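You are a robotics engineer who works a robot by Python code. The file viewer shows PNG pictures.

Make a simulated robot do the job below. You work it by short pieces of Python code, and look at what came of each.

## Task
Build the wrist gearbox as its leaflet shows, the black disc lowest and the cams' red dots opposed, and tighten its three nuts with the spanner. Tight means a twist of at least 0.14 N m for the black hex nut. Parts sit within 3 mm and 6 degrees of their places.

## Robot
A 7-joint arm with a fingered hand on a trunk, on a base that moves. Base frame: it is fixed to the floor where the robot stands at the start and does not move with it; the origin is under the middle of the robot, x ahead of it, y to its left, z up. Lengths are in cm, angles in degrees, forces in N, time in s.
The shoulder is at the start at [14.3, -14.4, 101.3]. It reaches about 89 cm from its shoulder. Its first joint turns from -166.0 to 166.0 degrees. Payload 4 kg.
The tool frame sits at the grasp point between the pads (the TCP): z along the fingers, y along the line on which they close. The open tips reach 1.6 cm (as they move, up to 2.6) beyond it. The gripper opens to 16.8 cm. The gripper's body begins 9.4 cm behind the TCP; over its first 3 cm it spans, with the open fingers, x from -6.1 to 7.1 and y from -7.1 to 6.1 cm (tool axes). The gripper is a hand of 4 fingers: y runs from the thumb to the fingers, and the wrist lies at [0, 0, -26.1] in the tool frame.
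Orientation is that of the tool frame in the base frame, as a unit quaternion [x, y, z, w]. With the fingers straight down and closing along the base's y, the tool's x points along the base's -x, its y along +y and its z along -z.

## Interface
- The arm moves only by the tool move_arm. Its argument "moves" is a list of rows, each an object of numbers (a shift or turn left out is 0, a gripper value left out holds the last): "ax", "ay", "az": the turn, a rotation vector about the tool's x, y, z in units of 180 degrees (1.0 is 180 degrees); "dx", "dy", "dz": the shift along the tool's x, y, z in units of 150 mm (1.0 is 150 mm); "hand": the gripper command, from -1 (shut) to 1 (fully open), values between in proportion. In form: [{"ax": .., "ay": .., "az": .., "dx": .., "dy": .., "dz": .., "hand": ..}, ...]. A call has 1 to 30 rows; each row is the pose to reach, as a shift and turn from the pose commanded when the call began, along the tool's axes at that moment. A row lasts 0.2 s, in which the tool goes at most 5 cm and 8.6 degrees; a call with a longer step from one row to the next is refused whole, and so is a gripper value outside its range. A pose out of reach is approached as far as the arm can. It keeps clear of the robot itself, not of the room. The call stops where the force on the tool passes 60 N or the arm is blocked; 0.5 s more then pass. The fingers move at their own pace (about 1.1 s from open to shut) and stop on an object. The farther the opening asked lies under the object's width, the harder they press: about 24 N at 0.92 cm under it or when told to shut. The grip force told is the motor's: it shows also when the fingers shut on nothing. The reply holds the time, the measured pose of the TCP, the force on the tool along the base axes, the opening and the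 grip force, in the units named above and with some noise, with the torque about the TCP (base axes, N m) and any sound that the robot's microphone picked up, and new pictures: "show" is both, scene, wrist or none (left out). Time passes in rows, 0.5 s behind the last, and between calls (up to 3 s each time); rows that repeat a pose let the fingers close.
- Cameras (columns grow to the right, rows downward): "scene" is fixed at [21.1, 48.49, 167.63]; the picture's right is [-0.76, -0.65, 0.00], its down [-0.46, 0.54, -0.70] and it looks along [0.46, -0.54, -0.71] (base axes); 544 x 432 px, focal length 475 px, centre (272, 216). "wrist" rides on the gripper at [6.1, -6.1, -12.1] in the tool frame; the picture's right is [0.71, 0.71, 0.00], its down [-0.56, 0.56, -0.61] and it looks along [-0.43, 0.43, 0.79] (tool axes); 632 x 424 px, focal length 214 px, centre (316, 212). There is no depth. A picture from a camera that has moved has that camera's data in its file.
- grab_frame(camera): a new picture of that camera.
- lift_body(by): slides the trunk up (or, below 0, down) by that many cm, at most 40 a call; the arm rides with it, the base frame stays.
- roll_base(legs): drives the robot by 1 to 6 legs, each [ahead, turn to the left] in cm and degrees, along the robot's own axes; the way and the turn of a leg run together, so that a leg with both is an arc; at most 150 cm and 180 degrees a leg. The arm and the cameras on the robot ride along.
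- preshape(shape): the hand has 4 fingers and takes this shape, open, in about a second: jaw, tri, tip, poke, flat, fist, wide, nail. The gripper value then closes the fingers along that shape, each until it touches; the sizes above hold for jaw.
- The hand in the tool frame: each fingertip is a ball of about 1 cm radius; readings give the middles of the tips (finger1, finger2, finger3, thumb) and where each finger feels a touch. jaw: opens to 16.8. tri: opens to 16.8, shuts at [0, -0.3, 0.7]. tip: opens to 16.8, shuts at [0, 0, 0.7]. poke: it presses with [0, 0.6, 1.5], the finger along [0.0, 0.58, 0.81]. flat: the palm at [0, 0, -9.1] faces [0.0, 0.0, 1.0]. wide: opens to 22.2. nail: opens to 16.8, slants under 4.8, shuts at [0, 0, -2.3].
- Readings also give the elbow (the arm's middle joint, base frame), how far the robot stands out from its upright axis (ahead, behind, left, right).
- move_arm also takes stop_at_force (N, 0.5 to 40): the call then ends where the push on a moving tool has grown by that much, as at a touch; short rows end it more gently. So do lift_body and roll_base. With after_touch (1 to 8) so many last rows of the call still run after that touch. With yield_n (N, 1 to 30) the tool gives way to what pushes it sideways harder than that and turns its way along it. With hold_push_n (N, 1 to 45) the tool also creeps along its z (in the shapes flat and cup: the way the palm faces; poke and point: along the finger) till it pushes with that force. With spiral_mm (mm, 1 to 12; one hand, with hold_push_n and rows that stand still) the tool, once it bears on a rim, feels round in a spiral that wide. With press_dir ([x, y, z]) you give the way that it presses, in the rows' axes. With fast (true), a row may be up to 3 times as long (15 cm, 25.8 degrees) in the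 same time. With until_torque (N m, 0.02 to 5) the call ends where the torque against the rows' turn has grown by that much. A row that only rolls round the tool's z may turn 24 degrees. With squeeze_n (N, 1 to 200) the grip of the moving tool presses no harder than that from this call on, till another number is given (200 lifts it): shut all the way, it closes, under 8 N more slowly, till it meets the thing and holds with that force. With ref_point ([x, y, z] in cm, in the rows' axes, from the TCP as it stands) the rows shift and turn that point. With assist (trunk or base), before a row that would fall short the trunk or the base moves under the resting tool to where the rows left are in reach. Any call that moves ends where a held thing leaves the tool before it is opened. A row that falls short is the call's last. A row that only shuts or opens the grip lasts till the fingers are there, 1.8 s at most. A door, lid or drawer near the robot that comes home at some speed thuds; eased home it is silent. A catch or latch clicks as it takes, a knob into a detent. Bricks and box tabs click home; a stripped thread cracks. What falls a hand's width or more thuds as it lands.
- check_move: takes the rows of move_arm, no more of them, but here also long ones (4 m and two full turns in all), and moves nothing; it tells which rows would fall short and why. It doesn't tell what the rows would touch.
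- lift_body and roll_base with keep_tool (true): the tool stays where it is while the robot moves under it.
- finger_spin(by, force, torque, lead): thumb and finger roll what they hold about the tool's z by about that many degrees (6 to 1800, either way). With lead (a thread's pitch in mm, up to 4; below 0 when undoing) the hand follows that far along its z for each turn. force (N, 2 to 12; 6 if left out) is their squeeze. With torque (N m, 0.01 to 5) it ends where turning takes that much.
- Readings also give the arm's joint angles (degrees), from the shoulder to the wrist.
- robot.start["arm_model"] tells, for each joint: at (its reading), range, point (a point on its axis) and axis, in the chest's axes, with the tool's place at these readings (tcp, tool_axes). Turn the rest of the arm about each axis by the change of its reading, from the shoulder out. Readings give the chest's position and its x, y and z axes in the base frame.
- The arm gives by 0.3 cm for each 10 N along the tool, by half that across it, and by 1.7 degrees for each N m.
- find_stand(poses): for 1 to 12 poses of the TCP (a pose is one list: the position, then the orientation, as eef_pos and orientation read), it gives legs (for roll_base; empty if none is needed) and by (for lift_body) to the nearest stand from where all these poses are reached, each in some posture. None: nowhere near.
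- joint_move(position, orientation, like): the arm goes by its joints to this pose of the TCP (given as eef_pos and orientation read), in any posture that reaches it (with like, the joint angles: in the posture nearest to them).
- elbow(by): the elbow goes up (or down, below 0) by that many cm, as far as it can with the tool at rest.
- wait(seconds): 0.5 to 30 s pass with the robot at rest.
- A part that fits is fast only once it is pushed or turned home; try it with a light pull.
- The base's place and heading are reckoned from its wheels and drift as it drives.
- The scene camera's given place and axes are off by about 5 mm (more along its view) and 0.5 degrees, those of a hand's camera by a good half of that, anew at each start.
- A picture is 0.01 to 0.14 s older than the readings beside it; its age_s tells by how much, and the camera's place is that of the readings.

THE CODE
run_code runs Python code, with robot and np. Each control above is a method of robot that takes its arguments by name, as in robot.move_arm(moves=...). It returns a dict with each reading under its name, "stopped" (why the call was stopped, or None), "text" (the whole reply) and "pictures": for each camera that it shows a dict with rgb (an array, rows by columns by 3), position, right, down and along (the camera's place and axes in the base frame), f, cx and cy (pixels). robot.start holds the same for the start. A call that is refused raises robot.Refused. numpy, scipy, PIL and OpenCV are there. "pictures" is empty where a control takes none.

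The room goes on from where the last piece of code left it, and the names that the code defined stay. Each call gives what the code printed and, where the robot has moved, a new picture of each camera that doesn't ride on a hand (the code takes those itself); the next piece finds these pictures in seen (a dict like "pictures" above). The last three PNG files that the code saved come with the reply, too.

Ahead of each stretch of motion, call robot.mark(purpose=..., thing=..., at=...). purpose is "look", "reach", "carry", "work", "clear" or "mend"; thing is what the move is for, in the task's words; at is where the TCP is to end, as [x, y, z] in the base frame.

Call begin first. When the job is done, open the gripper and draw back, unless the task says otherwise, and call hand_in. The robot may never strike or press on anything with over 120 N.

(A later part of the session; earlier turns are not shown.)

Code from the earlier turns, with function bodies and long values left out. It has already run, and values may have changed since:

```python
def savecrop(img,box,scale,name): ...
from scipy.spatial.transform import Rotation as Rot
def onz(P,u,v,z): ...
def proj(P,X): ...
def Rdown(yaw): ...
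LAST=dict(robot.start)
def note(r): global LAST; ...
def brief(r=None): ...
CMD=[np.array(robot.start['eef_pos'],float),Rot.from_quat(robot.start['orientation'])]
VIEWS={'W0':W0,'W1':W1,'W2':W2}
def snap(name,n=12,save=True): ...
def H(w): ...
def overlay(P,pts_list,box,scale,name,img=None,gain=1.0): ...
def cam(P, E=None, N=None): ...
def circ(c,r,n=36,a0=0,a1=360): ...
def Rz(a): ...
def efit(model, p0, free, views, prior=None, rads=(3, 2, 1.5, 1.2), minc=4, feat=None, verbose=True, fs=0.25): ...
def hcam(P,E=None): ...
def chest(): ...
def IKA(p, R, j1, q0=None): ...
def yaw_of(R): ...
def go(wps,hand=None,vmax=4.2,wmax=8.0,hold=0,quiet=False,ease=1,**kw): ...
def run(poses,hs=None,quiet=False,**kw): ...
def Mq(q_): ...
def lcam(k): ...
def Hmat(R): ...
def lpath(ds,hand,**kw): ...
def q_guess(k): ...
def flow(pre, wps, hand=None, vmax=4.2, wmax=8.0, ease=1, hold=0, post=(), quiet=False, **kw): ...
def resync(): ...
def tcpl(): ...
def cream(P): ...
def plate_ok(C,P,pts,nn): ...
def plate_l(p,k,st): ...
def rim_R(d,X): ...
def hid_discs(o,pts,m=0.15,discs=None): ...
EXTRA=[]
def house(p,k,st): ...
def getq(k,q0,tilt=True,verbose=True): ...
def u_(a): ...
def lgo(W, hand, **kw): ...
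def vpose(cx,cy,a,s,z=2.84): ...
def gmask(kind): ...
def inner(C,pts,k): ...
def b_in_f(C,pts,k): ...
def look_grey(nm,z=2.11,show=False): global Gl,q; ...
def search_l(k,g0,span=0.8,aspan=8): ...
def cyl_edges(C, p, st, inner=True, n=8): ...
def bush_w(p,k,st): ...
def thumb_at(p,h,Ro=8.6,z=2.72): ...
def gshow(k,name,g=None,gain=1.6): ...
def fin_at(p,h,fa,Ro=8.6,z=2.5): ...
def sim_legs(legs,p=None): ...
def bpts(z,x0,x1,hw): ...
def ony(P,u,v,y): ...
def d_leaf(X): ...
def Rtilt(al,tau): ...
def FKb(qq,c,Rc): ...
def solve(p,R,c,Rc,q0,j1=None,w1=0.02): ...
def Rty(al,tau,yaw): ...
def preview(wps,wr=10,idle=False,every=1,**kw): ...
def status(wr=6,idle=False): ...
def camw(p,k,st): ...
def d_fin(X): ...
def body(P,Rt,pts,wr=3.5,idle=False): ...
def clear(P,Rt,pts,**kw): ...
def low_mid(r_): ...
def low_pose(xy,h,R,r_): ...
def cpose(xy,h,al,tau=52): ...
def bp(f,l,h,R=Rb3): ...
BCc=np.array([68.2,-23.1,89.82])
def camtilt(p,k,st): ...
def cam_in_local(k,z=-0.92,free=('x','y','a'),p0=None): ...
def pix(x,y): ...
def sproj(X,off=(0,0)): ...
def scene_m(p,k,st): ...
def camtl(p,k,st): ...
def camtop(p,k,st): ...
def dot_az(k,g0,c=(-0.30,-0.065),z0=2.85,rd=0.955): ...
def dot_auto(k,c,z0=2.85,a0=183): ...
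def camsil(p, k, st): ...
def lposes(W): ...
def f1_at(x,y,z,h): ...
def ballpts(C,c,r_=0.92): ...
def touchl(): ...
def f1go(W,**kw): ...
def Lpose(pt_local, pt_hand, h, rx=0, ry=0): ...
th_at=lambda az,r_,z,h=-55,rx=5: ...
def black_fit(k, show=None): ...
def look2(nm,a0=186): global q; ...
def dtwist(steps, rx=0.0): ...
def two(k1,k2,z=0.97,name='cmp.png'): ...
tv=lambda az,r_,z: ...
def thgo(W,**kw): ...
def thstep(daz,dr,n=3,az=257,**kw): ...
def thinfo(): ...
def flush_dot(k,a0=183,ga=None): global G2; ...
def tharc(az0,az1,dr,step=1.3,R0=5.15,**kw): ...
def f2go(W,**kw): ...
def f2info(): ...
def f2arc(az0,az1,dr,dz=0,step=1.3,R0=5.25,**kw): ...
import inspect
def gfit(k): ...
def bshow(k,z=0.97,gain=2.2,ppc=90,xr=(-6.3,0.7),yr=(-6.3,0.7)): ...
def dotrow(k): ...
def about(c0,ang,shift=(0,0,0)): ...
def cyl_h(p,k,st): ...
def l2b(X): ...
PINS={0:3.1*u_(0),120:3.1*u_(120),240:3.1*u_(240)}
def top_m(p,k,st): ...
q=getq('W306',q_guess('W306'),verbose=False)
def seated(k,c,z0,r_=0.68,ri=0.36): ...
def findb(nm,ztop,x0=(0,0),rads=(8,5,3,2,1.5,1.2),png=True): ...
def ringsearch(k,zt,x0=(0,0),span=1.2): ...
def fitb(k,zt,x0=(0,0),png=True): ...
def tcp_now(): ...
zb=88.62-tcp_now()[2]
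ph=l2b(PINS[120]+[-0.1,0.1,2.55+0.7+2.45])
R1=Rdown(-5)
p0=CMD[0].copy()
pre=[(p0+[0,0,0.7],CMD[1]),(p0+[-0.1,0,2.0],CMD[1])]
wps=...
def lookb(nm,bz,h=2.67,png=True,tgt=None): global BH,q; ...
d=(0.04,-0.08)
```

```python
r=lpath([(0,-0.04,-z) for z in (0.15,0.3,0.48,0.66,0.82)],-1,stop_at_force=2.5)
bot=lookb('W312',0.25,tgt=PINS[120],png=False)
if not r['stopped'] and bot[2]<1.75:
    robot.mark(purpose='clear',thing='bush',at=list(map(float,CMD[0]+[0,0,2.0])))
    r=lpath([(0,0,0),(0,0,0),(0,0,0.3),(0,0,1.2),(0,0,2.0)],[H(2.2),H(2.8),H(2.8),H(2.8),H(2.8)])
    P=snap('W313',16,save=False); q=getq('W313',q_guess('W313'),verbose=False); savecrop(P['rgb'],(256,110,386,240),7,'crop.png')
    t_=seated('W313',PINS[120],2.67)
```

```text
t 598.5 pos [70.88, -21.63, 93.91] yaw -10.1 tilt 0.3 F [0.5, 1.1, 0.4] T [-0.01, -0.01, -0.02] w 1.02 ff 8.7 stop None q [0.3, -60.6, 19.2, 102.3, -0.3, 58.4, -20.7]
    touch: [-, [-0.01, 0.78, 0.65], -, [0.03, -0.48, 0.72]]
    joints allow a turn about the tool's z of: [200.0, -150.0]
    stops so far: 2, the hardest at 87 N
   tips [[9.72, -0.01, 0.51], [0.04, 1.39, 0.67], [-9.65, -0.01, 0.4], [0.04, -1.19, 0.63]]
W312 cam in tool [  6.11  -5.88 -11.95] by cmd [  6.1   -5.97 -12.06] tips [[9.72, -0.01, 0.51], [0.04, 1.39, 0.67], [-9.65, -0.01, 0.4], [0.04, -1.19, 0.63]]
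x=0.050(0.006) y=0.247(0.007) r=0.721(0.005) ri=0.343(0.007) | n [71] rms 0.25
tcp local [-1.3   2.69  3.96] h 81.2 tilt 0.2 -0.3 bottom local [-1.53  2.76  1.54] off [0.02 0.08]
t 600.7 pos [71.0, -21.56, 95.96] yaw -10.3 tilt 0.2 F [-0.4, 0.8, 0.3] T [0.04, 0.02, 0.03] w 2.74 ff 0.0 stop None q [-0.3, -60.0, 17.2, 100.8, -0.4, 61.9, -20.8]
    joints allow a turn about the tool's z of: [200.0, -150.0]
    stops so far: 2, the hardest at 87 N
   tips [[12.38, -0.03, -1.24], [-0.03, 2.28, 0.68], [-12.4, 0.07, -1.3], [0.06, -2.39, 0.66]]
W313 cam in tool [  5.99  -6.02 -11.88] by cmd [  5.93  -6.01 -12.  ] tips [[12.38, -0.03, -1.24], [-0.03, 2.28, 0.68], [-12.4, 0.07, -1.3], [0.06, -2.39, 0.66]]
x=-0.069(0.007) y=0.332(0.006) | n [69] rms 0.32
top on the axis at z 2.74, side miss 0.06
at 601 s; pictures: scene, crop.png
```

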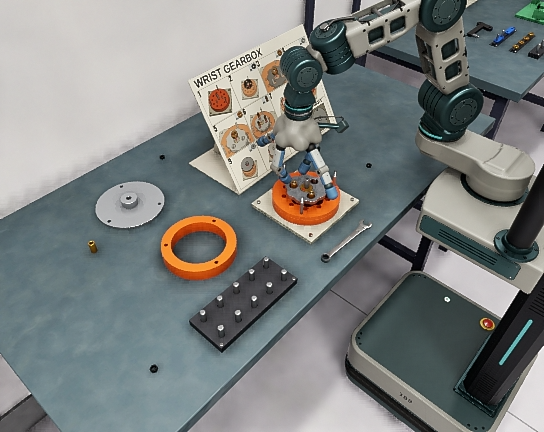

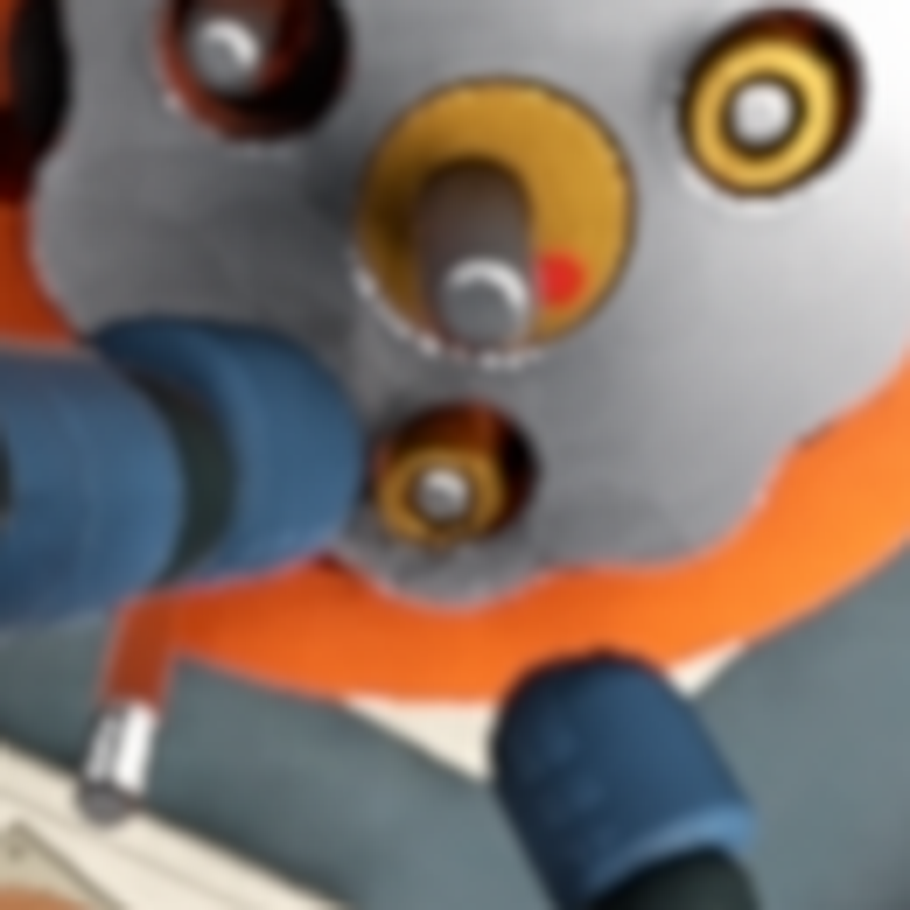

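```python
EXTRA.append((PINS[120][0],PINS[120][1],0.8,0,2.75))
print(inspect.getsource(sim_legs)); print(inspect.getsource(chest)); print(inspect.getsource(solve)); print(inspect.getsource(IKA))
print(LAST['text'])
```

```text
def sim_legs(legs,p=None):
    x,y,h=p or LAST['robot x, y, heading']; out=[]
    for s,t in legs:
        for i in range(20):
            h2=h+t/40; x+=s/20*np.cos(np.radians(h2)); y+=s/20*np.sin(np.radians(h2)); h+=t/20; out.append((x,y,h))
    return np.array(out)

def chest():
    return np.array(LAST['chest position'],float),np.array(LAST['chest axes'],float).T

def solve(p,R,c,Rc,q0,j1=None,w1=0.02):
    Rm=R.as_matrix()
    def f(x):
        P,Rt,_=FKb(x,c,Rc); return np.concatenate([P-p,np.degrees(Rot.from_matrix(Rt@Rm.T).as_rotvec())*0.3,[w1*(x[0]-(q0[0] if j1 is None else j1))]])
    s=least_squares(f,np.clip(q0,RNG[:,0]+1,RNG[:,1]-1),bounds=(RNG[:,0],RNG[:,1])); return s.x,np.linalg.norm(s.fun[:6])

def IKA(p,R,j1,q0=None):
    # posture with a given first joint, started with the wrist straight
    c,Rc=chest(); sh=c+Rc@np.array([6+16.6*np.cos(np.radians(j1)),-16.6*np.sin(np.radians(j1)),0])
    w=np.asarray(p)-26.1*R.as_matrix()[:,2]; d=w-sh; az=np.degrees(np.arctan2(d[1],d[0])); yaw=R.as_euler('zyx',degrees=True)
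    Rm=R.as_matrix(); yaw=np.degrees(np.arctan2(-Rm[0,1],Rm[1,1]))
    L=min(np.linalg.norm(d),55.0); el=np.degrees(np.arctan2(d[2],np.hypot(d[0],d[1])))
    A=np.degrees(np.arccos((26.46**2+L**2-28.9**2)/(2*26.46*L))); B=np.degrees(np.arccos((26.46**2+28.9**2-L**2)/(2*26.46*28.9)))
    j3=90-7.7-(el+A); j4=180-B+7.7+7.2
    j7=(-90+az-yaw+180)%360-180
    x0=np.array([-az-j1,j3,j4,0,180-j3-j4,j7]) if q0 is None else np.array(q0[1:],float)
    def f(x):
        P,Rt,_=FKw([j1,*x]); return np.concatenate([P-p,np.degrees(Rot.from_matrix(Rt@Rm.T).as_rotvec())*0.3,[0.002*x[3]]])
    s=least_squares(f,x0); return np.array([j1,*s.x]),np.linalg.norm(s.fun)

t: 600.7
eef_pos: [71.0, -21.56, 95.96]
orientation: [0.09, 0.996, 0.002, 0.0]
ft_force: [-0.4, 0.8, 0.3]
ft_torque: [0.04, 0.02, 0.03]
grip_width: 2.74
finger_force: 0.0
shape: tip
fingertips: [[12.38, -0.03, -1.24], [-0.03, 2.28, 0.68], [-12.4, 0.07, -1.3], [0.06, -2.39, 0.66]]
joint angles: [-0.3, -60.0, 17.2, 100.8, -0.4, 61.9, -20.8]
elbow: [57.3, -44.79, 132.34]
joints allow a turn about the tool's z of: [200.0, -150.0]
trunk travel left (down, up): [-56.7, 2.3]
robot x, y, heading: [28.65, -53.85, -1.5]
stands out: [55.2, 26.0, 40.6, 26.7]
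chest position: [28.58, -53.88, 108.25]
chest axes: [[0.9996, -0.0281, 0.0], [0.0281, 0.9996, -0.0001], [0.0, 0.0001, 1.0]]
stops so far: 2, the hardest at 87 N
at 601 s; pictures: none, as the robot has not moved
```

```python
legs=[[-23.5,91.5],[47.5,0],[20.5,-90]]
S_=sim_legs(legs); print(S_[[19,39,59]].round(1),'max x',S_[:,0].max().round(1))
c_=np.array([S_[-1,0],S_[-1,1],108.25]); Rc_=Rz(S_[-1,2])
for nm,p_,yw,j1 in [('bush1',(94.8,20,88.5),0,-20),('cover',(100.8,5.4,89),0,-10),('ring',(77,4.6,88),0,20),('pin a',(57.4,-0.3,90.3),0,50),('pin b',(57.4,18.5,90.3),0,30),('housing',(68.2,-23.1,94),0,70),('nut2',(64.8,-46.2,87.5),0,60),('nut1',(62.2,30.2,87.5),0,0),('spanner',(54,-19,87.5),0,90),('nut3',(109.9,-12.6,87.5),0,0)]:
    az=np.degrees(np.arctan2(p_[1]-c_[1],p_[0]-c_[0]-6))
    qq,e=solve(np.array(p_,float),Rdown(yw),c_,Rc_,np.array([j1,-az-j1,20,100,0,60,-90+az-yw],float),w1=0.005); print(nm,qq.round(0),'e %.2f'%e)
```

```text
[[ 13.5 -68.6  90. ]
 [ 13.5 -21.1  90. ]
 [ 26.6  -8.    0. ]] max x 27.5
bush1 [-20.  -6.  54.  55.  -0.  71. -64.] e 0.00
cover [-10.  -1.  59.  46.  -0.  75. -79.] e 0.00
ring [ 20. -52.  18. 118.  -0.  44. -58.] e 0.00
pin a [  50. -105.   -2.  139.    0.   44.  -35.] e 0.00
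pin b [  30. -103.   19.  111.    0.   50.  -17.] e 0.00
housing [ 70. -71.   3. 124.  -0.  53. -89.] e 0.00
nut2 [  60.  -15.   18.  119.   -0.   43. -135.] e 0.00
nut1 [ -0. -71.  30. 100.   0.  50. -19.] e 0.00
spanner [  90. -105.   -3.  147.   -0.   36.  -75.] e 0.00
nut3 [  3.   0.  77.  15.   0.  79. -93.] e 3.16
at 601 s; pictures: none, as the robot has not moved
```

```python
robot.mark(purpose='reach',thing='bush',at=[94.8,20.0,88.5])
r=flow([],[(np.array([70.6,-22.3,99.3]),Rdown(-10)),(np.array([62.5,-38,102]),Rdown(-8))],hand=H(3.0),vmax=4.6)
rel0=(CMD[0].copy(),CMD[1],list(LAST['robot x, y, heading']))
r=note(robot.roll_base(legs=legs)); resync(); brief(r); print(LAST['robot x, y, heading'])
P=snap('W314',12)
```

```text
t 602.4 pos [62.57, -37.89, 101.87] yaw -8.1 tilt 0.3 F [-0.6, -0.1, 0.0] T [0.0, 0.04, 0.01] w 2.93 ff 0.0 stop None q [14.2, -75.2, -17.5, 127.4, -0.5, 69.9, -21.9]
    joints allow a turn about the tool's z of: [200.0, -150.0]
    stops so far: 2, the hardest at 87 N
t 612.8 pos [61.78, 10.27, 101.95] yaw -4.9 tilt 0.4 F [-0.5, -0.4, 0.2] T [0.03, 0.04, 0.02] w 2.93 ff 0.0 stop None q [14.2, -74.8, -17.2, 127.1, -0.9, 70.1, -21.9]
    stops so far: 2, the hardest at 87 N
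    cut short: leg 1
[28.71, -7.7, 1.8]
W314 cam in tool [  6.13  -6.07 -11.97] by cmd [  6.12  -6.09 -12.04] tips [[12.38, -0.03, -1.24], [0.02, 2.43, 0.68], [-12.49, -0.01, -1.26], [-0.02, -2.45, 0.72]]
at 613 s; pictures: scene, wrist.png
```

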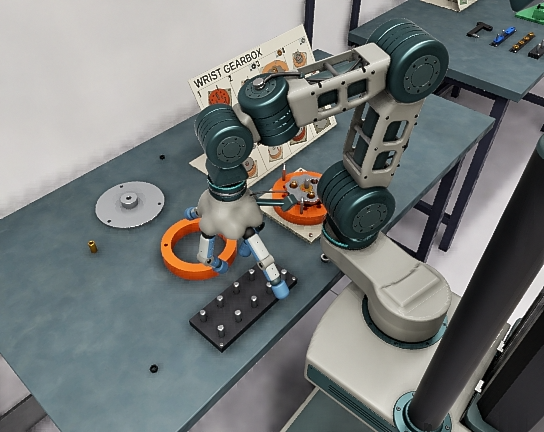

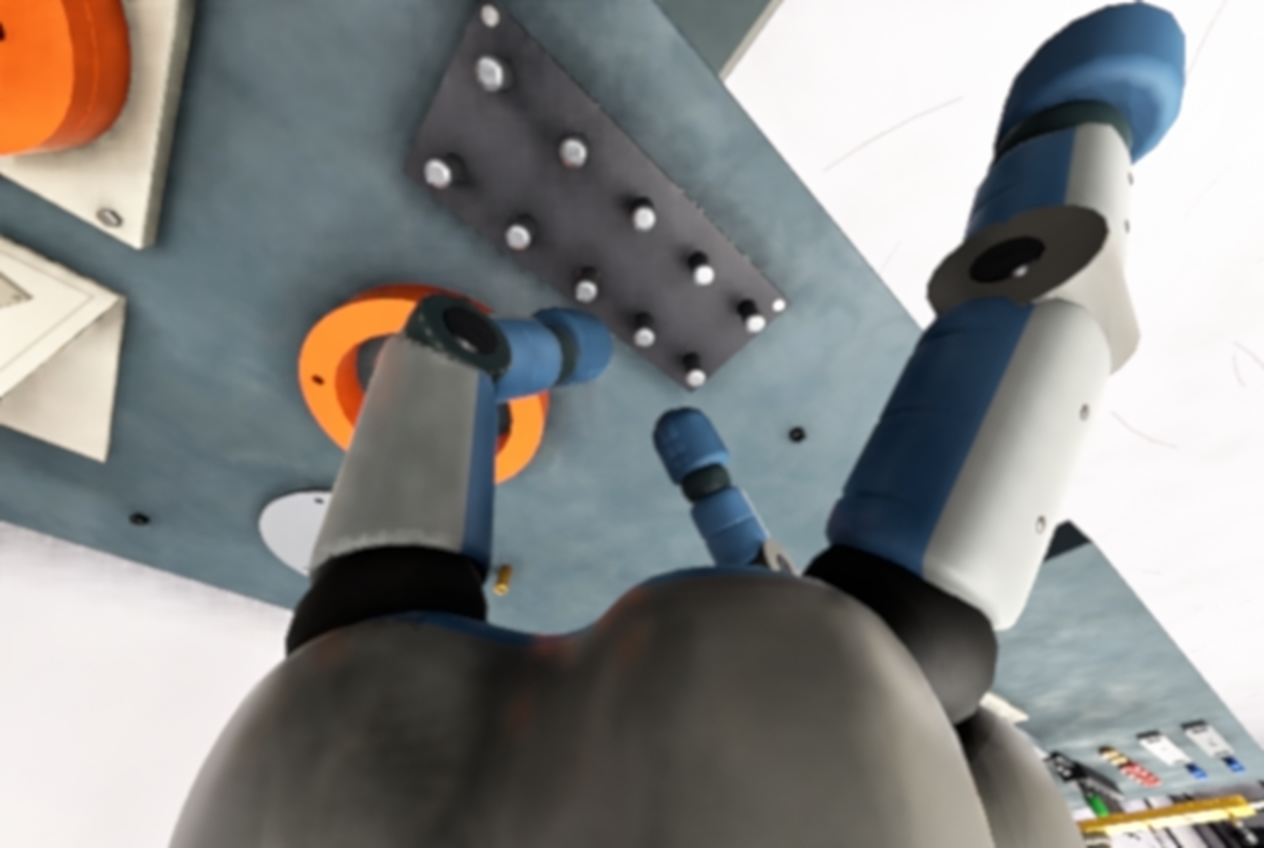

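```python
print(LAST['text'])
P=VIEWS['W314']; C=cam(P)
pp=[(489,73),(573,152),(643,215),(704,272),(756,322),(438,174),(518,236),(586,289),(645,335),(696,377)]
for u,v in pp: print(onz(C,u/2,v/2,89.9).round(2))
print('bush',onz(C,501/2,588/2,88.62).round(2),'nut1',onz(C,797/2,434/2,86.5).round(2),'nut3',onz(C,140/2,519/2,86.5).round(2),'plate corner',onz(C,140/2,248/2,86.97).round(2))
print('expected plate corner',l2b([-9.49,9.49,-2.85]).round(2))
```

```text
t: 612.8
eef_pos: [61.78, 10.27, 101.95]
orientation: [0.043, 0.999, 0.001, -0.003]
ft_force: [-0.5, -0.4, 0.2]
ft_torque: [0.03, 0.04, 0.02]
grip_width: 2.93
finger_force: 0.0
shape: tip
fingertips: [[12.38, -0.03, -1.24], [0.02, 2.43, 0.68], [-12.49, -0.01, -1.26], [-0.02, -2.45, 0.72]]
joint angles: [14.2, -74.8, -17.2, 127.1, -0.9, 70.1, -21.9]
elbow: [48.59, -14.78, 133.86]
trunk travel left (down, up): [-56.7, 2.3]
robot x, y, heading: [28.71, -7.7, 1.8]
stands out: [47.4, 26.3, 26.7, 26.7]
chest position: [28.81, -7.55, 108.32]
chest axes: [[0.9996, 0.0297, -0.0003], [-0.0297, 0.9996, -0.0001], [0.0003, 0.0001, 1.0]]
stops so far: 2, the hardest at 87 N
cut short: leg 1
[58.62 -0.36 89.9 ]
[58.66  4.12 89.9 ]
[58.6   8.49 89.9 ]
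[58.62 13.02 89.9 ]
[58.69 17.59 89.9 ]
[63.65 -0.41 89.9 ]
[63.63  4.08 89.9 ]
[63.63  8.54 89.9 ]
[63.62 13.02 89.9 ]
[63.74 17.57 89.9 ]
bush [96.03 21.03 88.62] nut1 [63.47 29.77 86.5 ] nut3 [111.12 -10.71  86.5 ] plate corner [ 79.87 -13.11  86.97]
expected plate corner [ 77.95 -13.88  86.97]
at 613 s; pictures: none, as the robot has not moved
```

```python
BC_mid=BCc.copy(); BCc=np.array([70.3,-22.7,89.82]); BA=-90.0
robot.mark(purpose='reach',thing='bush',at=[96.0,21.0,88.5])
r=flow([],[(np.array([92.0,19.8,95.0]),Rdown(-18)),(np.array([96.0,20.9,92.5]),Rdown(-20))],hand=H(3.0),vmax=4.6)
P=snap('W315',12,save=False); print(tcp_now()); b=fitb('W315',88.62-tcp_now()[2]); pbw=tcp_now()+Hmat(CMD[1])@np.array([b['x'],b['y'],b['z']]); print(pbw)
```

```text
t 615.4 pos [96.15, 20.86, 92.59] yaw -19.9 tilt 0.1 F [-0.6, -0.4, 0.0] T [0.03, 0.03, -0.01] w 2.93 ff 0.1 stop None q [-6.8, -21.3, 52.9, 49.3, 0.2, 77.9, -40.5]
    joints allow a turn about the tool's z of: [220.0, -180.0]
    stops so far: 2, the hardest at 87 N
W315 cam in tool [  6.11  -6.17 -12.01] by cmd [  5.95  -6.14 -12.11] tips [[12.38, -0.03, -1.24], [0.02, 2.43, 0.68], [-12.49, -0.01, -1.26], [-0.02, -2.45, 0.72]]
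[96.16 20.81 92.58]
x=0.065(0.006) y=0.275(0.006) r=0.726(0.005) ri=0.329(0.006) | n [74] rms 0.13
[96.31 21.05 88.62]
at 615 s; pictures: scene, fit.png
```

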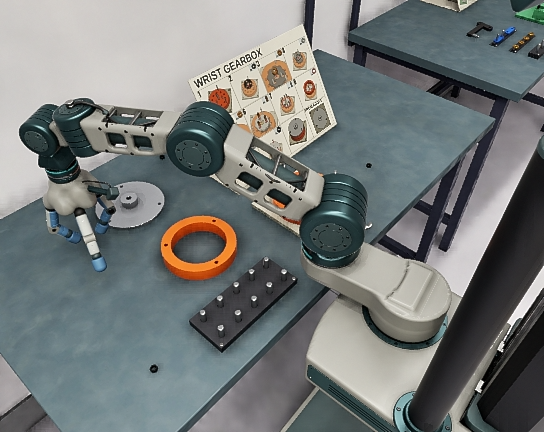

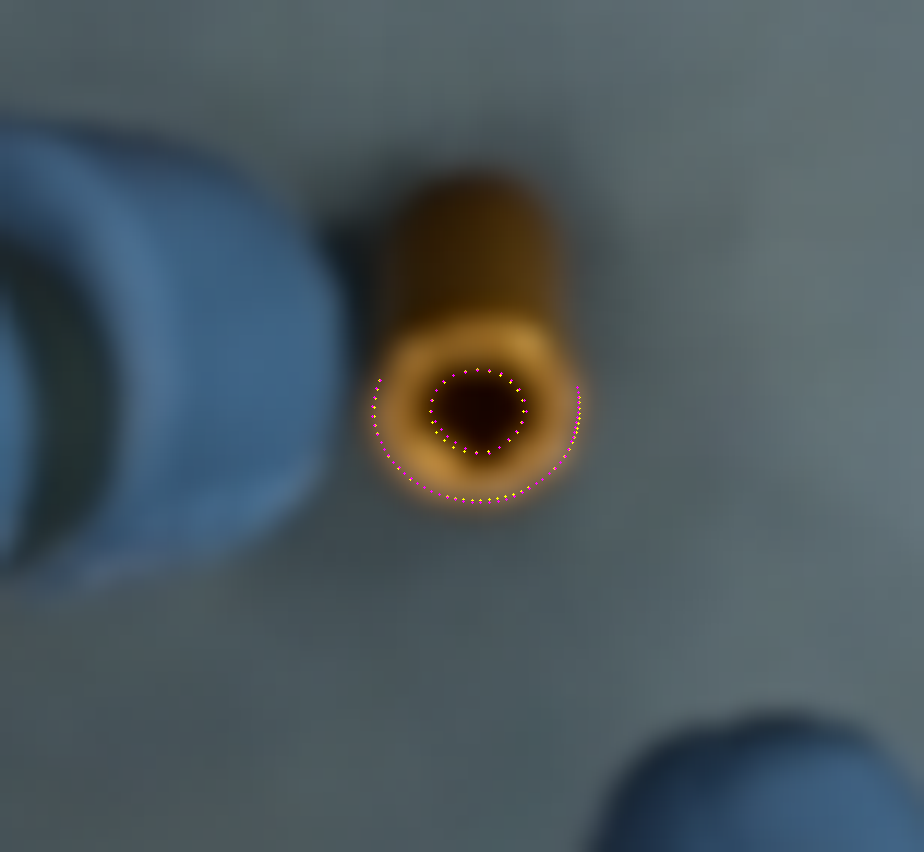

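```python
pg=CMD[0]+Hmat(CMD[1])@np.array([b['x']-0.03,b['y']-0.12,0]); pg[2]=88.5
r=go([(pg+[0,0,2.0],CMD[1]),(pg,CMD[1])],hand=None,vmax=2.0,quiet=True)
P=snap('W316',12,save=False); print(tcp_now()); b=fitb('W316',88.62-tcp_now()[2],png=False)
assert abs(b['x'])<0.22 and abs(b['y']-0.1)<0.4
r=run([(CMD[0].copy(),CMD[1])]*3,[H(2.0),-1,-1],squeeze_n=8,quiet=True); print(LAST['grip_width'],LAST['finger_force'],LAST.get('touch'))
P=snap('W317',8,save=False); zb=88.62-tcp_now()[2]; print('top z in hand',zb); b=fitb('W317',zb,png=False)
assert 0.9<LAST['grip_width']<1.35
ph=l2b(PINS[0]+[0,0,2.55+1.0+2.45]); print(ph)
robot.mark(purpose='carry',thing='bush',at=list(map(float,ph-[0,0,2.1])))
p0=CMD[0].copy(); R1=Rdown(-65)
pre=[(p0+[0,0,0.7],CMD[1]),(p0+[-0.1,0,2.0],CMD[1])]
wps=[(np.array([91.0,17,95.5]),Rdown(-25)),(np.array([77.0,-3,98.7]),Rdown(-45)),(ph+[0.2,1.5,2.8],R1),(ph+[0,0,1.2],R1),(ph,R1)]
r=flow(pre,wps,hand=-1,vmax=4.4)
P=snap('W318',16)
```

```text
W316 cam in tool [  5.97  -6.1  -12.12] by cmd [  5.95  -6.13 -11.98] tips [[12.38, -0.03, -1.24], [0.02, 2.43, 0.68], [-12.49, -0.01, -1.26], [-0.02, -2.45, 0.72]]
[96.17 20.96 88.41]
x=0.094(0.005) y=0.086(0.005) r=0.700(0.004) ri=0.336(0.005) | n [74] rms 0.19
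1.07 3.3 [None, [-0.17, 0.64, 0.57], None, [-0.25, -0.7, 0.58]]
W317 cam in tool [  5.97  -6.1  -12.12] by cmd [  5.94  -6.15 -11.99] tips [[10.91, 0.09, -0.21], [-0.07, 1.37, 0.57], [-11.13, 0.01, -0.37], [-0.04, -1.38, 0.56]]
top z in hand 0.2049999999999983
x=0.208(0.005) y=0.139(0.005) r=0.698(0.004) ri=0.345(0.006) | n [74] rms 0.19
[ 70.3  -25.8   95.82]
t 622.7 pos [70.23, -25.98, 95.93] yaw -64.9 tilt 0.2 F [-0.7, 0.5, 0.1] T [0.0, -0.04, 0.02] w 0.87 ff 4.2 stop None q [53.3, -39.3, -7.8, 131.4, -0.1, 56.5, -37.3]
    touch: [-, [-0.3, 0.6, 0.56], -, [-0.31, -0.71, 0.71]]
    joints allow a turn about the tool's z of: [240.0, -140.0]
    stops so far: 2, the hardest at 87 N
W318 cam in tool [  6.19  -5.96 -11.95] by cmd [  6.04  -6.08 -12.08] tips [[11.27, -0.11, -0.29], [-0.07, 1.37, 0.57], [-10.4, -0.05, 0.2], [0.01, -1.45, 0.66]]
at 623 s; pictures: scene, wrist.png
```

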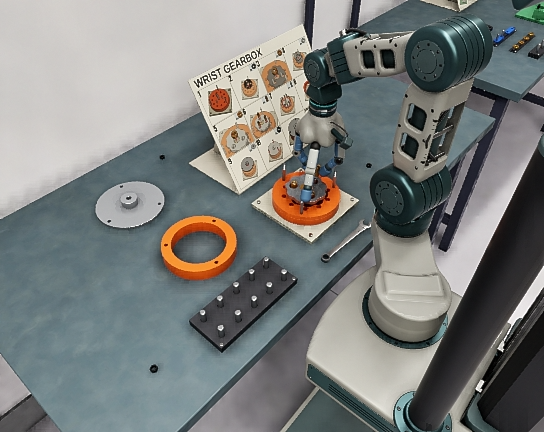

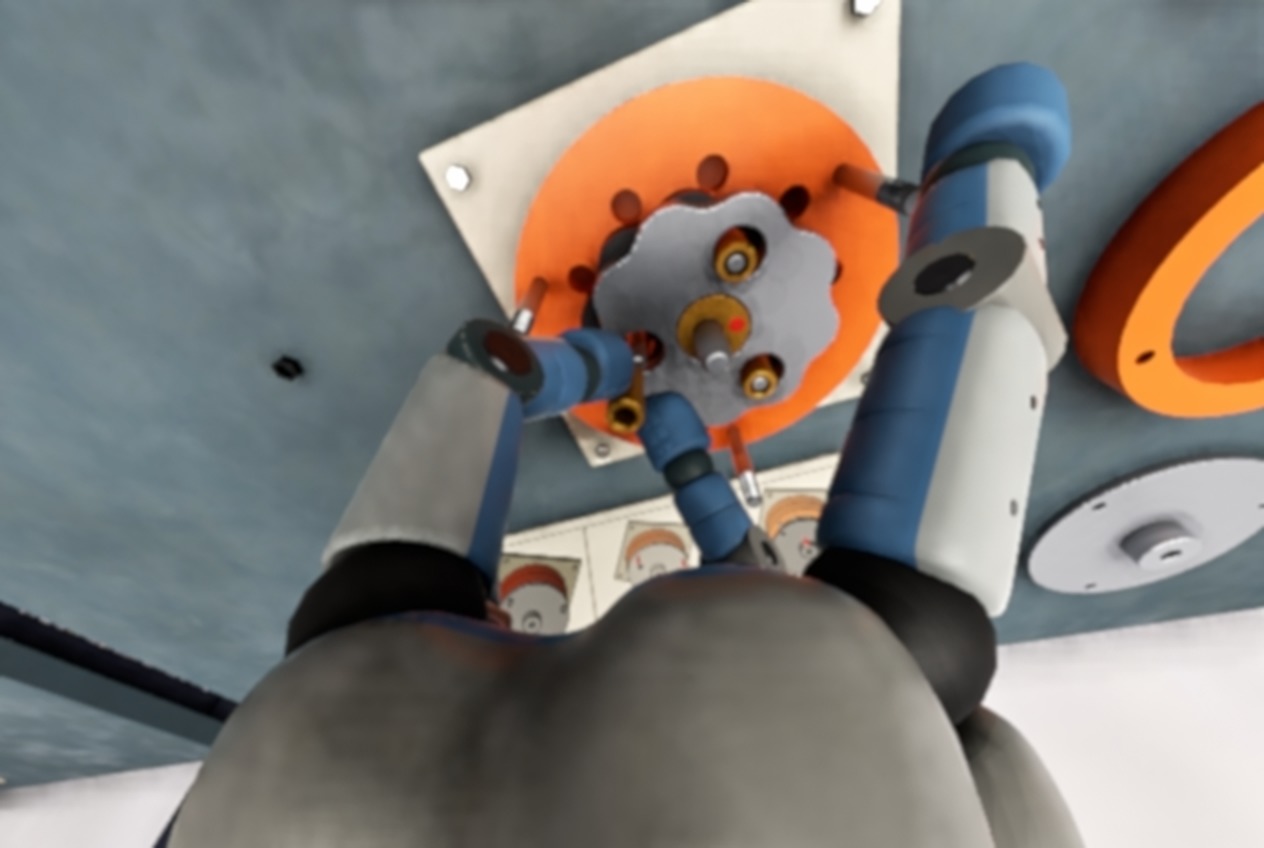

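```python
k='W318'; q=getq(k,q_guess(k)); BH=fitb(k,0.22,png=False)
print('tcp local',tcpl().round(3),'h %.1f'%-q['a'])
def side_m(p,k,st):
    C=hcam(VIEWS[k]); pts,tan,s2=cyl_edges(C,p,None if st is None else st[0],inner=False)
    if st is None:
        ok=np.zeros(len(pts),bool); uv=proj(C,pts); ok[:16]=uv[:16,0]>uv[:16,0].mean(); ok[30:40]=uv[30:40,0]>uv[30:40,0].mean()+1.5
    else: ok=st[1]
    return C,pts,tan,ok,(s2,ok)
bt=efit(side_m,dict(x=BH['x'],y=BH['y'],z=0.22,r=0.68,h=2.67,tx=0,ty=0),['tx','ty'],[k],rads=(2.5,1.5,1.2),prior=dict(tx=(0,2),ty=(0,6)),feat=[0.7,0.3,-0.7])
Mb=Rot.from_rotvec(np.radians([bt['tx'],bt['ty'],0])).as_matrix(); bh=np.array([bt['x'],bt['y'],bt['z']])+Mb@[0,0,-2.67]; bot=Mq(q).T@(bh-[q['x'],q['y'],q['z']]); print(bh,bot,bot[:2]-PINS[0][:2])
C=hcam(VIEWS[k]); overlay(C,[proj(C,cyl_edges(C,dict(bt,ri=0.35),None)[0]),proj(lcam(k),circ((3.1,0,2.55),0.35,20)[0])],(286,155,356,225),13,'crop.png',gain=1.3)
```

```text
x=-2.732(0.004) y=1.669(0.004) z=-6.114(0.009) a=-25.708(0.042) tx=-0.009(0.058) ty=-0.276(0.060) | n [157] rms 0.25
x=0.361(0.007) y=0.038(0.006) r=0.678(0.005) ri=0.356(0.005) | n [60] rms 0.24
tcp local [ 3.21 -0.31  6.1 ] h 25.7
tx=-2.453(0.607) ty=0.945(0.391) | n [11] rms 0.27
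[ 0.32 -0.08 -2.45] [ 3.52 -0.24  3.65] [ 0.42 -0.24]
at 623 s; pictures: crop.png
```

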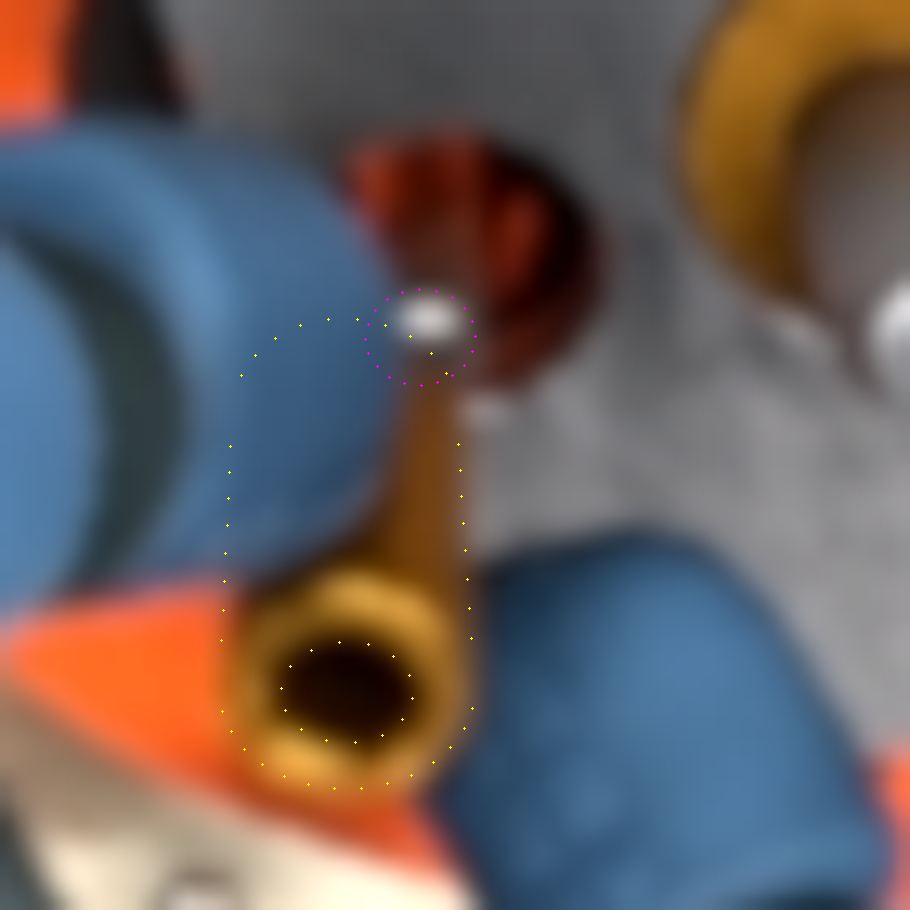

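```python
BCc=tcp_now()+Hmat(CMD[1])@np.array([q['x'],q['y'],q['z']]); BA=yaw_of(CMD[1])+q['a']; print(BCc,BA); BCc[2]=89.82
r=lpath([(-0.42,0.13,-0.4),(-0.42,0.13,-0.85),(-0.42,0.13,-0.85)],-1,quiet=True); print(LAST['grip_width'],LAST['finger_force'],LAST.get('touch'))
bot=lookb('W319',0.15,tgt=PINS[0])
```

```text
[ 70.65 -22.76  89.79] -90.70793847099213
0.86 3.2 [None, [-0.34, 0.57, 0.63], None, [-0.2, -0.64, 0.65]]
W319 cam in tool [  6.12  -6.11 -11.95] by cmd [  6.03  -6.06 -12.03] tips [[10.88, 0.07, -0.1], [-0.07, 1.37, 0.57], [-10.77, 0.0, -0.07], [0.01, -1.45, 0.66]]
x=0.410(0.006) y=0.129(0.009) r=0.662(0.008) ri=0.340(0.007) | n [53] rms 0.23
tcp local [ 2.77 -0.12  5.22] h 25.7 tilt 0.0 -0.2 bottom local [3.08 0.17 2.7 ] off [-0.02  0.17]
at 624 s; pictures: scene, crop.png
```

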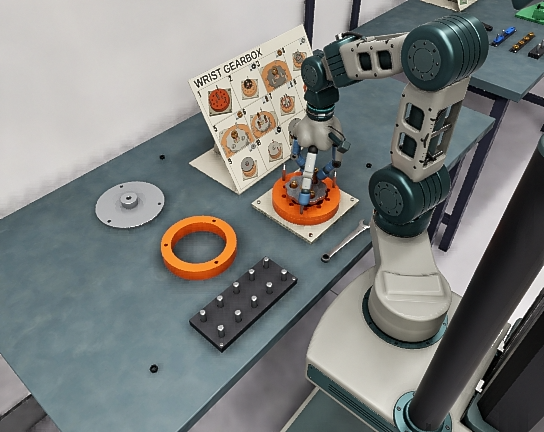

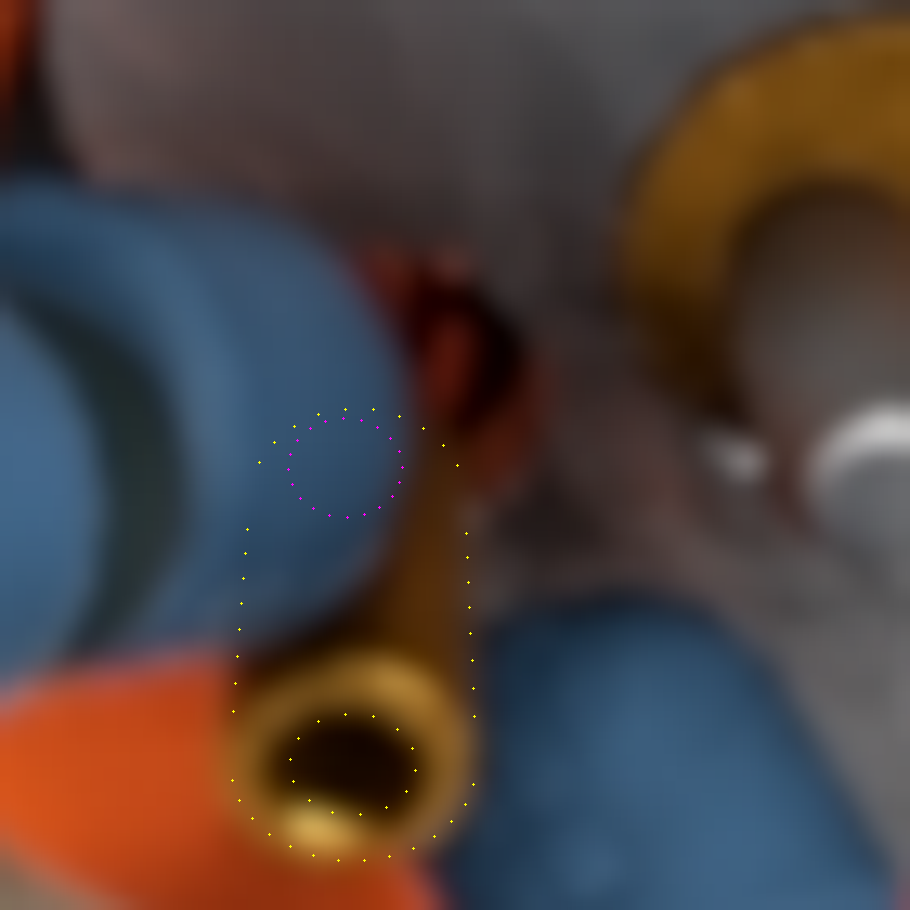

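```python
d=(0.02,-0.08)
r=lpath([(d[0],d[1],-z) for z in (0.05,0.15,0.27,0.39,0.5)],-1,stop_at_force=1.6)
bot=lookb('W320',0.2,tgt=PINS[0])
```

```text
t 625.4 pos [70.29, -25.39, 94.73] yaw -64.7 tilt 0.2 F [-2.1, 1.5, 1.8] T [0.17, 0.05, 0.14] w 0.97 ff 7.5 stop stopped in row 5: the force on the tool changed by as much as was asked; the commanded pose now lies on the row's line, as far along as the tool got q [52.7, -39.4, -6.6, 133.1, -0.4, 53.8, -36.7]
    touch: [[9.71, 0.43, -0.39], [-0.26, 0.57, 0.55], -, [-0.36, -0.71, 0.59]]
    joints allow a turn about the tool's z of: [240.0, -140.0]
    stops so far: 2, the hardest at 87 N
    stopped in row 5: the force on the tool changed by as much as was asked; the commanded pose now lies on the row's line, as far along as the tool got
   tips [[10.56, -0.01, 0.07], [0.02, 1.33, 0.61], [-9.78, -0.02, 0.56], [-0.06, -1.33, 0.63]]
W320 cam in tool [  6.23  -6.09 -11.99] by cmd [  6.23  -6.09 -11.99] tips [[10.56, -0.01, 0.07], [0.02, 1.33, 0.61], [-9.78, -0.02, 0.56], [-0.06, -1.33, 0.63]]
x=0.434(0.008) y=0.104(0.007) r=0.716(0.006) ri=0.385(0.007) | n [52] rms 0.25
tcp local [ 2.63 -0.28  4.87] h 25.9 tilt 0.0 -0.4 bottom local [ 2.96 -0.01  2.39] off [-0.14 -0.01]
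at 625 s; pictures: scene, crop.png
```

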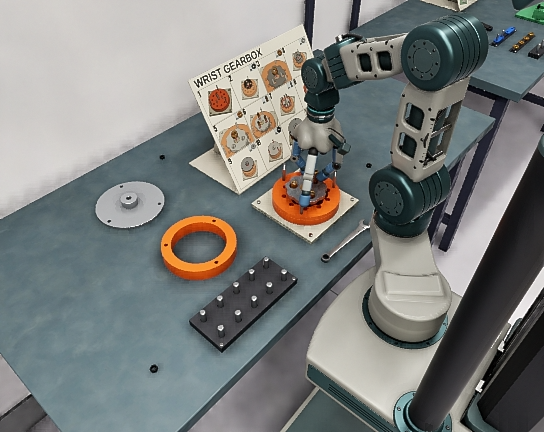

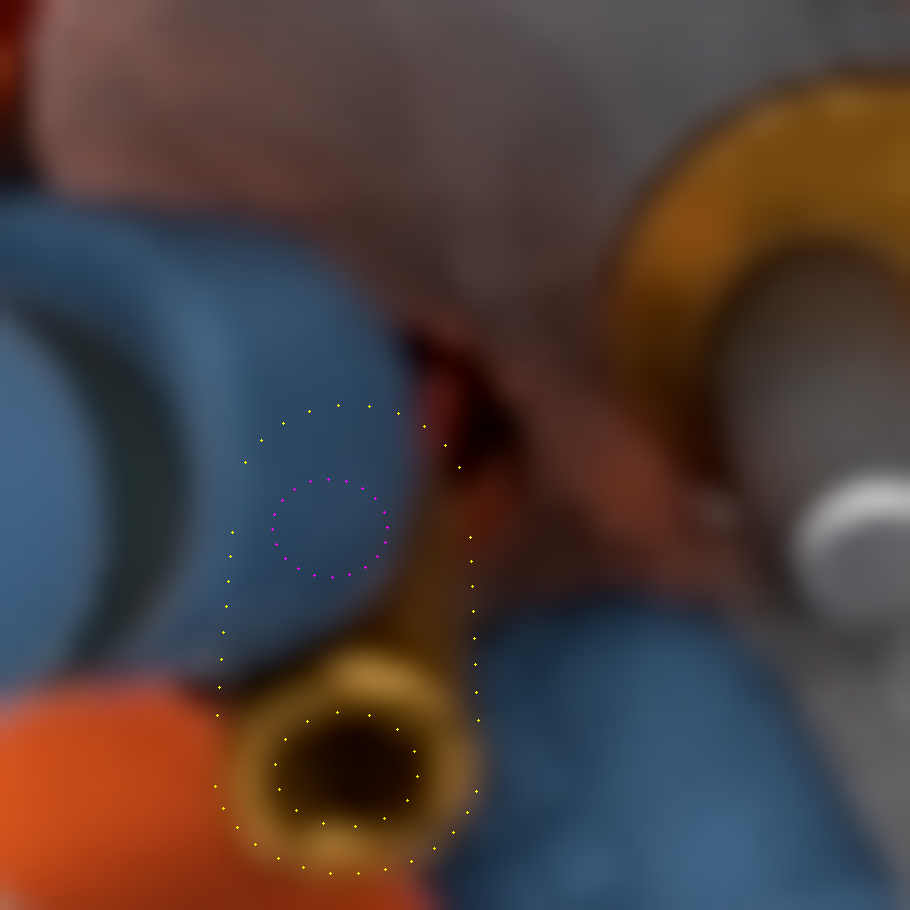

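```python
gc=bot[:2]
r=lpath([about(gc,4,(0.04,0,0)),about(gc,10,(0.1,0.01,0))]+[about(gc,10,(0.1,0.01,-z)) for z in (0.1,0.22,0.34)],-1,stop_at_force=3)
bot=lookb('W321',0.2,tgt=PINS[0])
```

```text
t 626.9 pos [70.29, -25.61, 94.45] yaw -55.0 tilt 0.3 F [0.2, 0.3, 0.3] T [0.02, 0.0, -0.03] w 0.92 ff 3.4 stop None q [54.1, -41.2, -6.0, 133.1, 0.1, 52.7, -46.3]
    touch: [-, [-0.31, 0.67, 0.58], -, [-0.36, -0.72, 0.7]]
    joints allow a turn about the tool's z of: [250.0, -130.0]
    stops so far: 2, the hardest at 87 N
   tips [[10.56, -0.01, 0.07], [0.02, 1.33, 0.61], [-10.64, -0.01, 0.05], [0.02, -1.38, 0.71]]
W321 cam in tool [  6.16  -6.07 -11.87] by cmd [  6.19  -6.1  -11.86] tips [[10.56, -0.01, 0.07], [0.02, 1.33, 0.61], [-10.64, -0.01, 0.05], [0.02, -1.38, 0.71]]
x=0.540(0.007) y=0.072(0.008) r=0.693(0.007) ri=0.305(0.007) | n [56] rms 0.27
tcp local [ 2.98 -0.22  4.58] h 35.5 tilt -0.2 0.0 bottom local [3.38 0.16 2.11] off [0.28 0.16]
at 627 s; pictures: scene, crop.png
```

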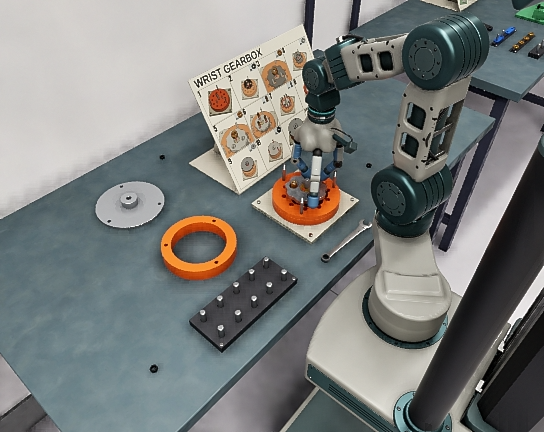

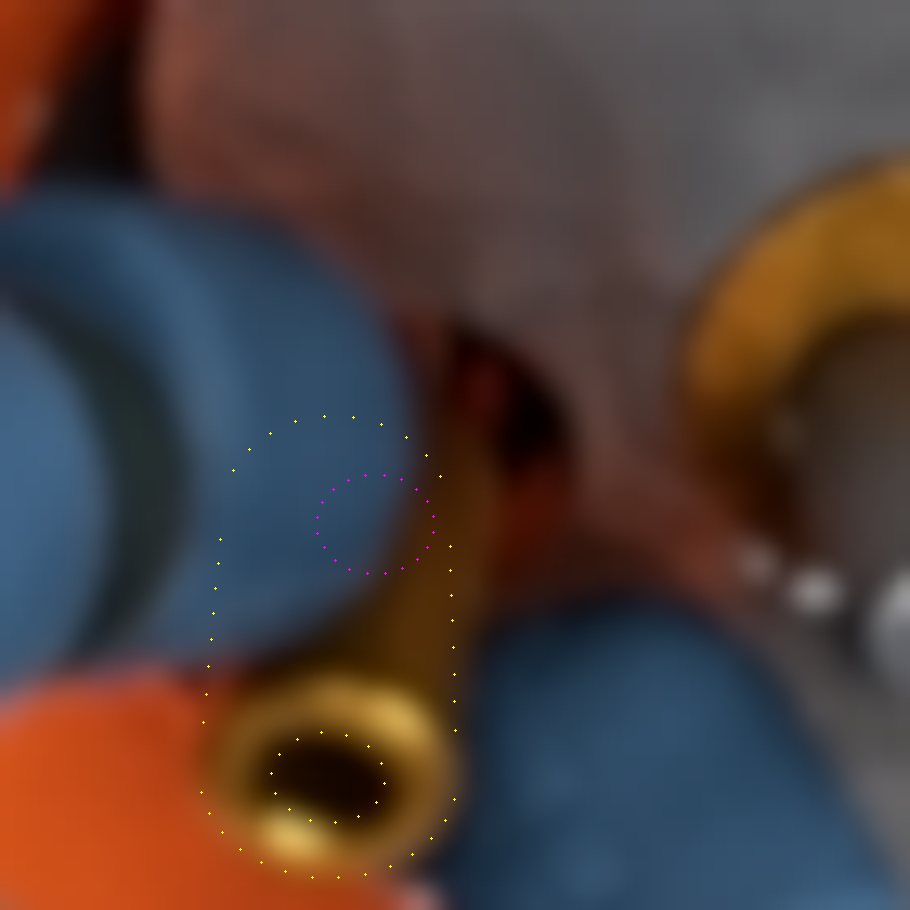

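```python
r=lpath([(-0.1,-0.06,0),(-0.17,-0.1,-0.05),(-0.17,-0.1,-0.2),(-0.17,-0.1,-0.35),(-0.17,-0.1,-0.5),(-0.17,-0.1,-0.62)],-1,stop_at_force=2.5)
bot=lookb('W322',0.2,tgt=PINS[0])
```

```text
t 628.8 pos [70.24, -25.38, 93.91] yaw -55.0 tilt 0.3 F [-0.6, -0.7, 0.2] T [0.02, 0.0, -0.01] w 0.86 ff 5.7 stop stopped in row 6: the force on the tool changed by as much as was asked; the commanded pose now lies on the row's line, as far along as the tool got q [53.9, -41.3, -5.6, 134.1, 0.1, 51.3, -45.9]
    touch: [-, [-0.37, 0.54, 0.61], -, [-0.11, -0.63, 0.79]]
    joints allow a turn about the tool's z of: [250.0, -130.0]
    stops so far: 2, the hardest at 87 N
    stopped in row 6: the force on the tool changed by as much as was asked; the commanded pose now lies on the row's line, as far along as the tool got
   tips [[10.47, 0.05, 0.13], [0.02, 1.33, 0.61], [-10.54, 0.02, 0.16], [0.0, -1.3, 0.63]]
W322 cam in tool [  6.08  -6.08 -11.98] by cmd [  6.08  -6.08 -11.98] tips [[10.47, 0.05, 0.13], [0.02, 1.33, 0.61], [-10.54, 0.02, 0.16], [0.0, -1.3, 0.63]]
x=0.483(0.005) y=0.074(0.006) r=0.696(0.004) ri=0.326(0.006) | n [72] rms 0.23
tcp local [ 2.74 -0.31  3.95] h 35.6 tilt -0.1 0.0 bottom local [3.09 0.03 1.48] off [-0.01  0.03]
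at 629 s; pictures: scene, crop.png
```

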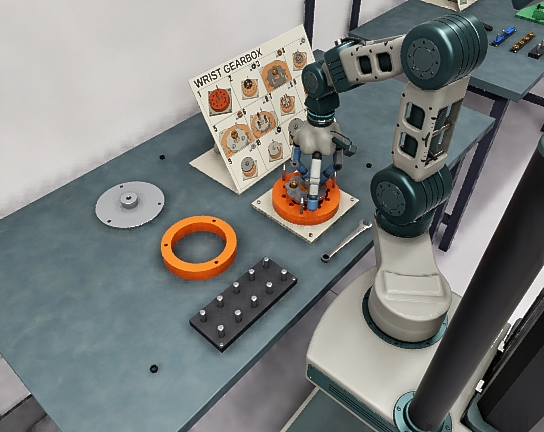

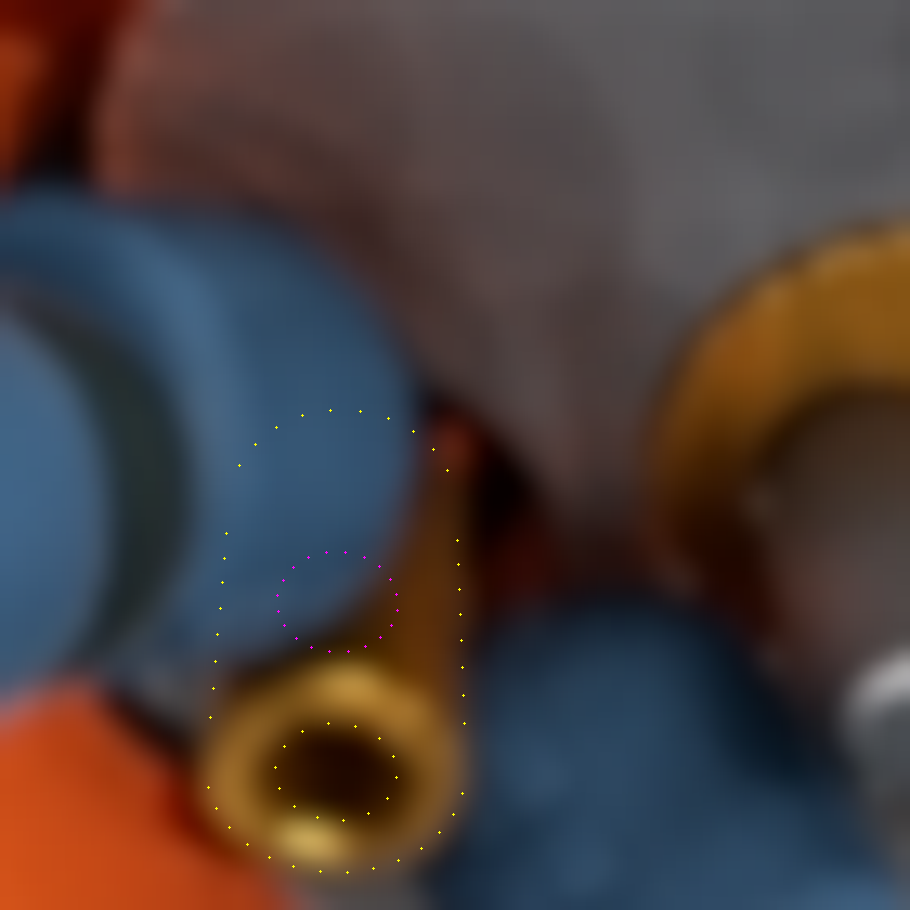

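```python
robot.mark(purpose='clear',thing='bush',at=list(map(float,CMD[0]+[0,0,3.0])))
r=lpath([(0,0,0.08),(0,0,0.1),(0,0,0.4),(0,0,1.4),(0,0,2.6),(0,0,3.2)],[H(1.9),H(2.3),H(2.3),H(2.3),H(2.6),H(2.6)])
look2('W323',177); t_=seated('W323',PINS[0],2.67)
EXTRA.append((PINS[0][0],PINS[0][1],0.8,0,2.75))
```

```text
t 631.1 pos [70.19, -25.54, 96.98] yaw -55.0 tilt 0.4 F [0.0, -0.4, -0.2] T [0.0, 0.0, 0.01] w 2.63 ff 0.0 stop None q [53.7, -41.0, -9.3, 130.6, 0.1, 58.4, -46.0]
    joints allow a turn about the tool's z of: [250.0, -130.0]
    stops so far: 2, the hardest at 87 N
   tips [[12.39, -0.02, -1.24], [-0.04, 2.23, 0.68], [-12.46, 0.01, -1.27], [0.04, -2.3, 0.66]]
W323 cam in tool [  6.23  -5.82 -11.99] by cmd [  6.14  -5.96 -11.85] tips [[12.39, -0.02, -1.24], [-0.04, 2.23, 0.68], [-12.46, 0.01, -1.27], [0.04, -2.3, 0.66]]
tcp local [ 2.79 -0.29  7.14] h 35.5 tilt -0.3 0.1 []
disc -0.257 -0.050 -0.03 n 82
W323 dot -1.221 0.04 from bore centre r 0.97 az 174.6 from shaft az 178.1
x=0.476(0.007) y=0.123(0.006) | n [56] rms 0.23
top on the axis at z 2.88, side miss 0.02
at 631 s; pictures: scene, crop.png
```

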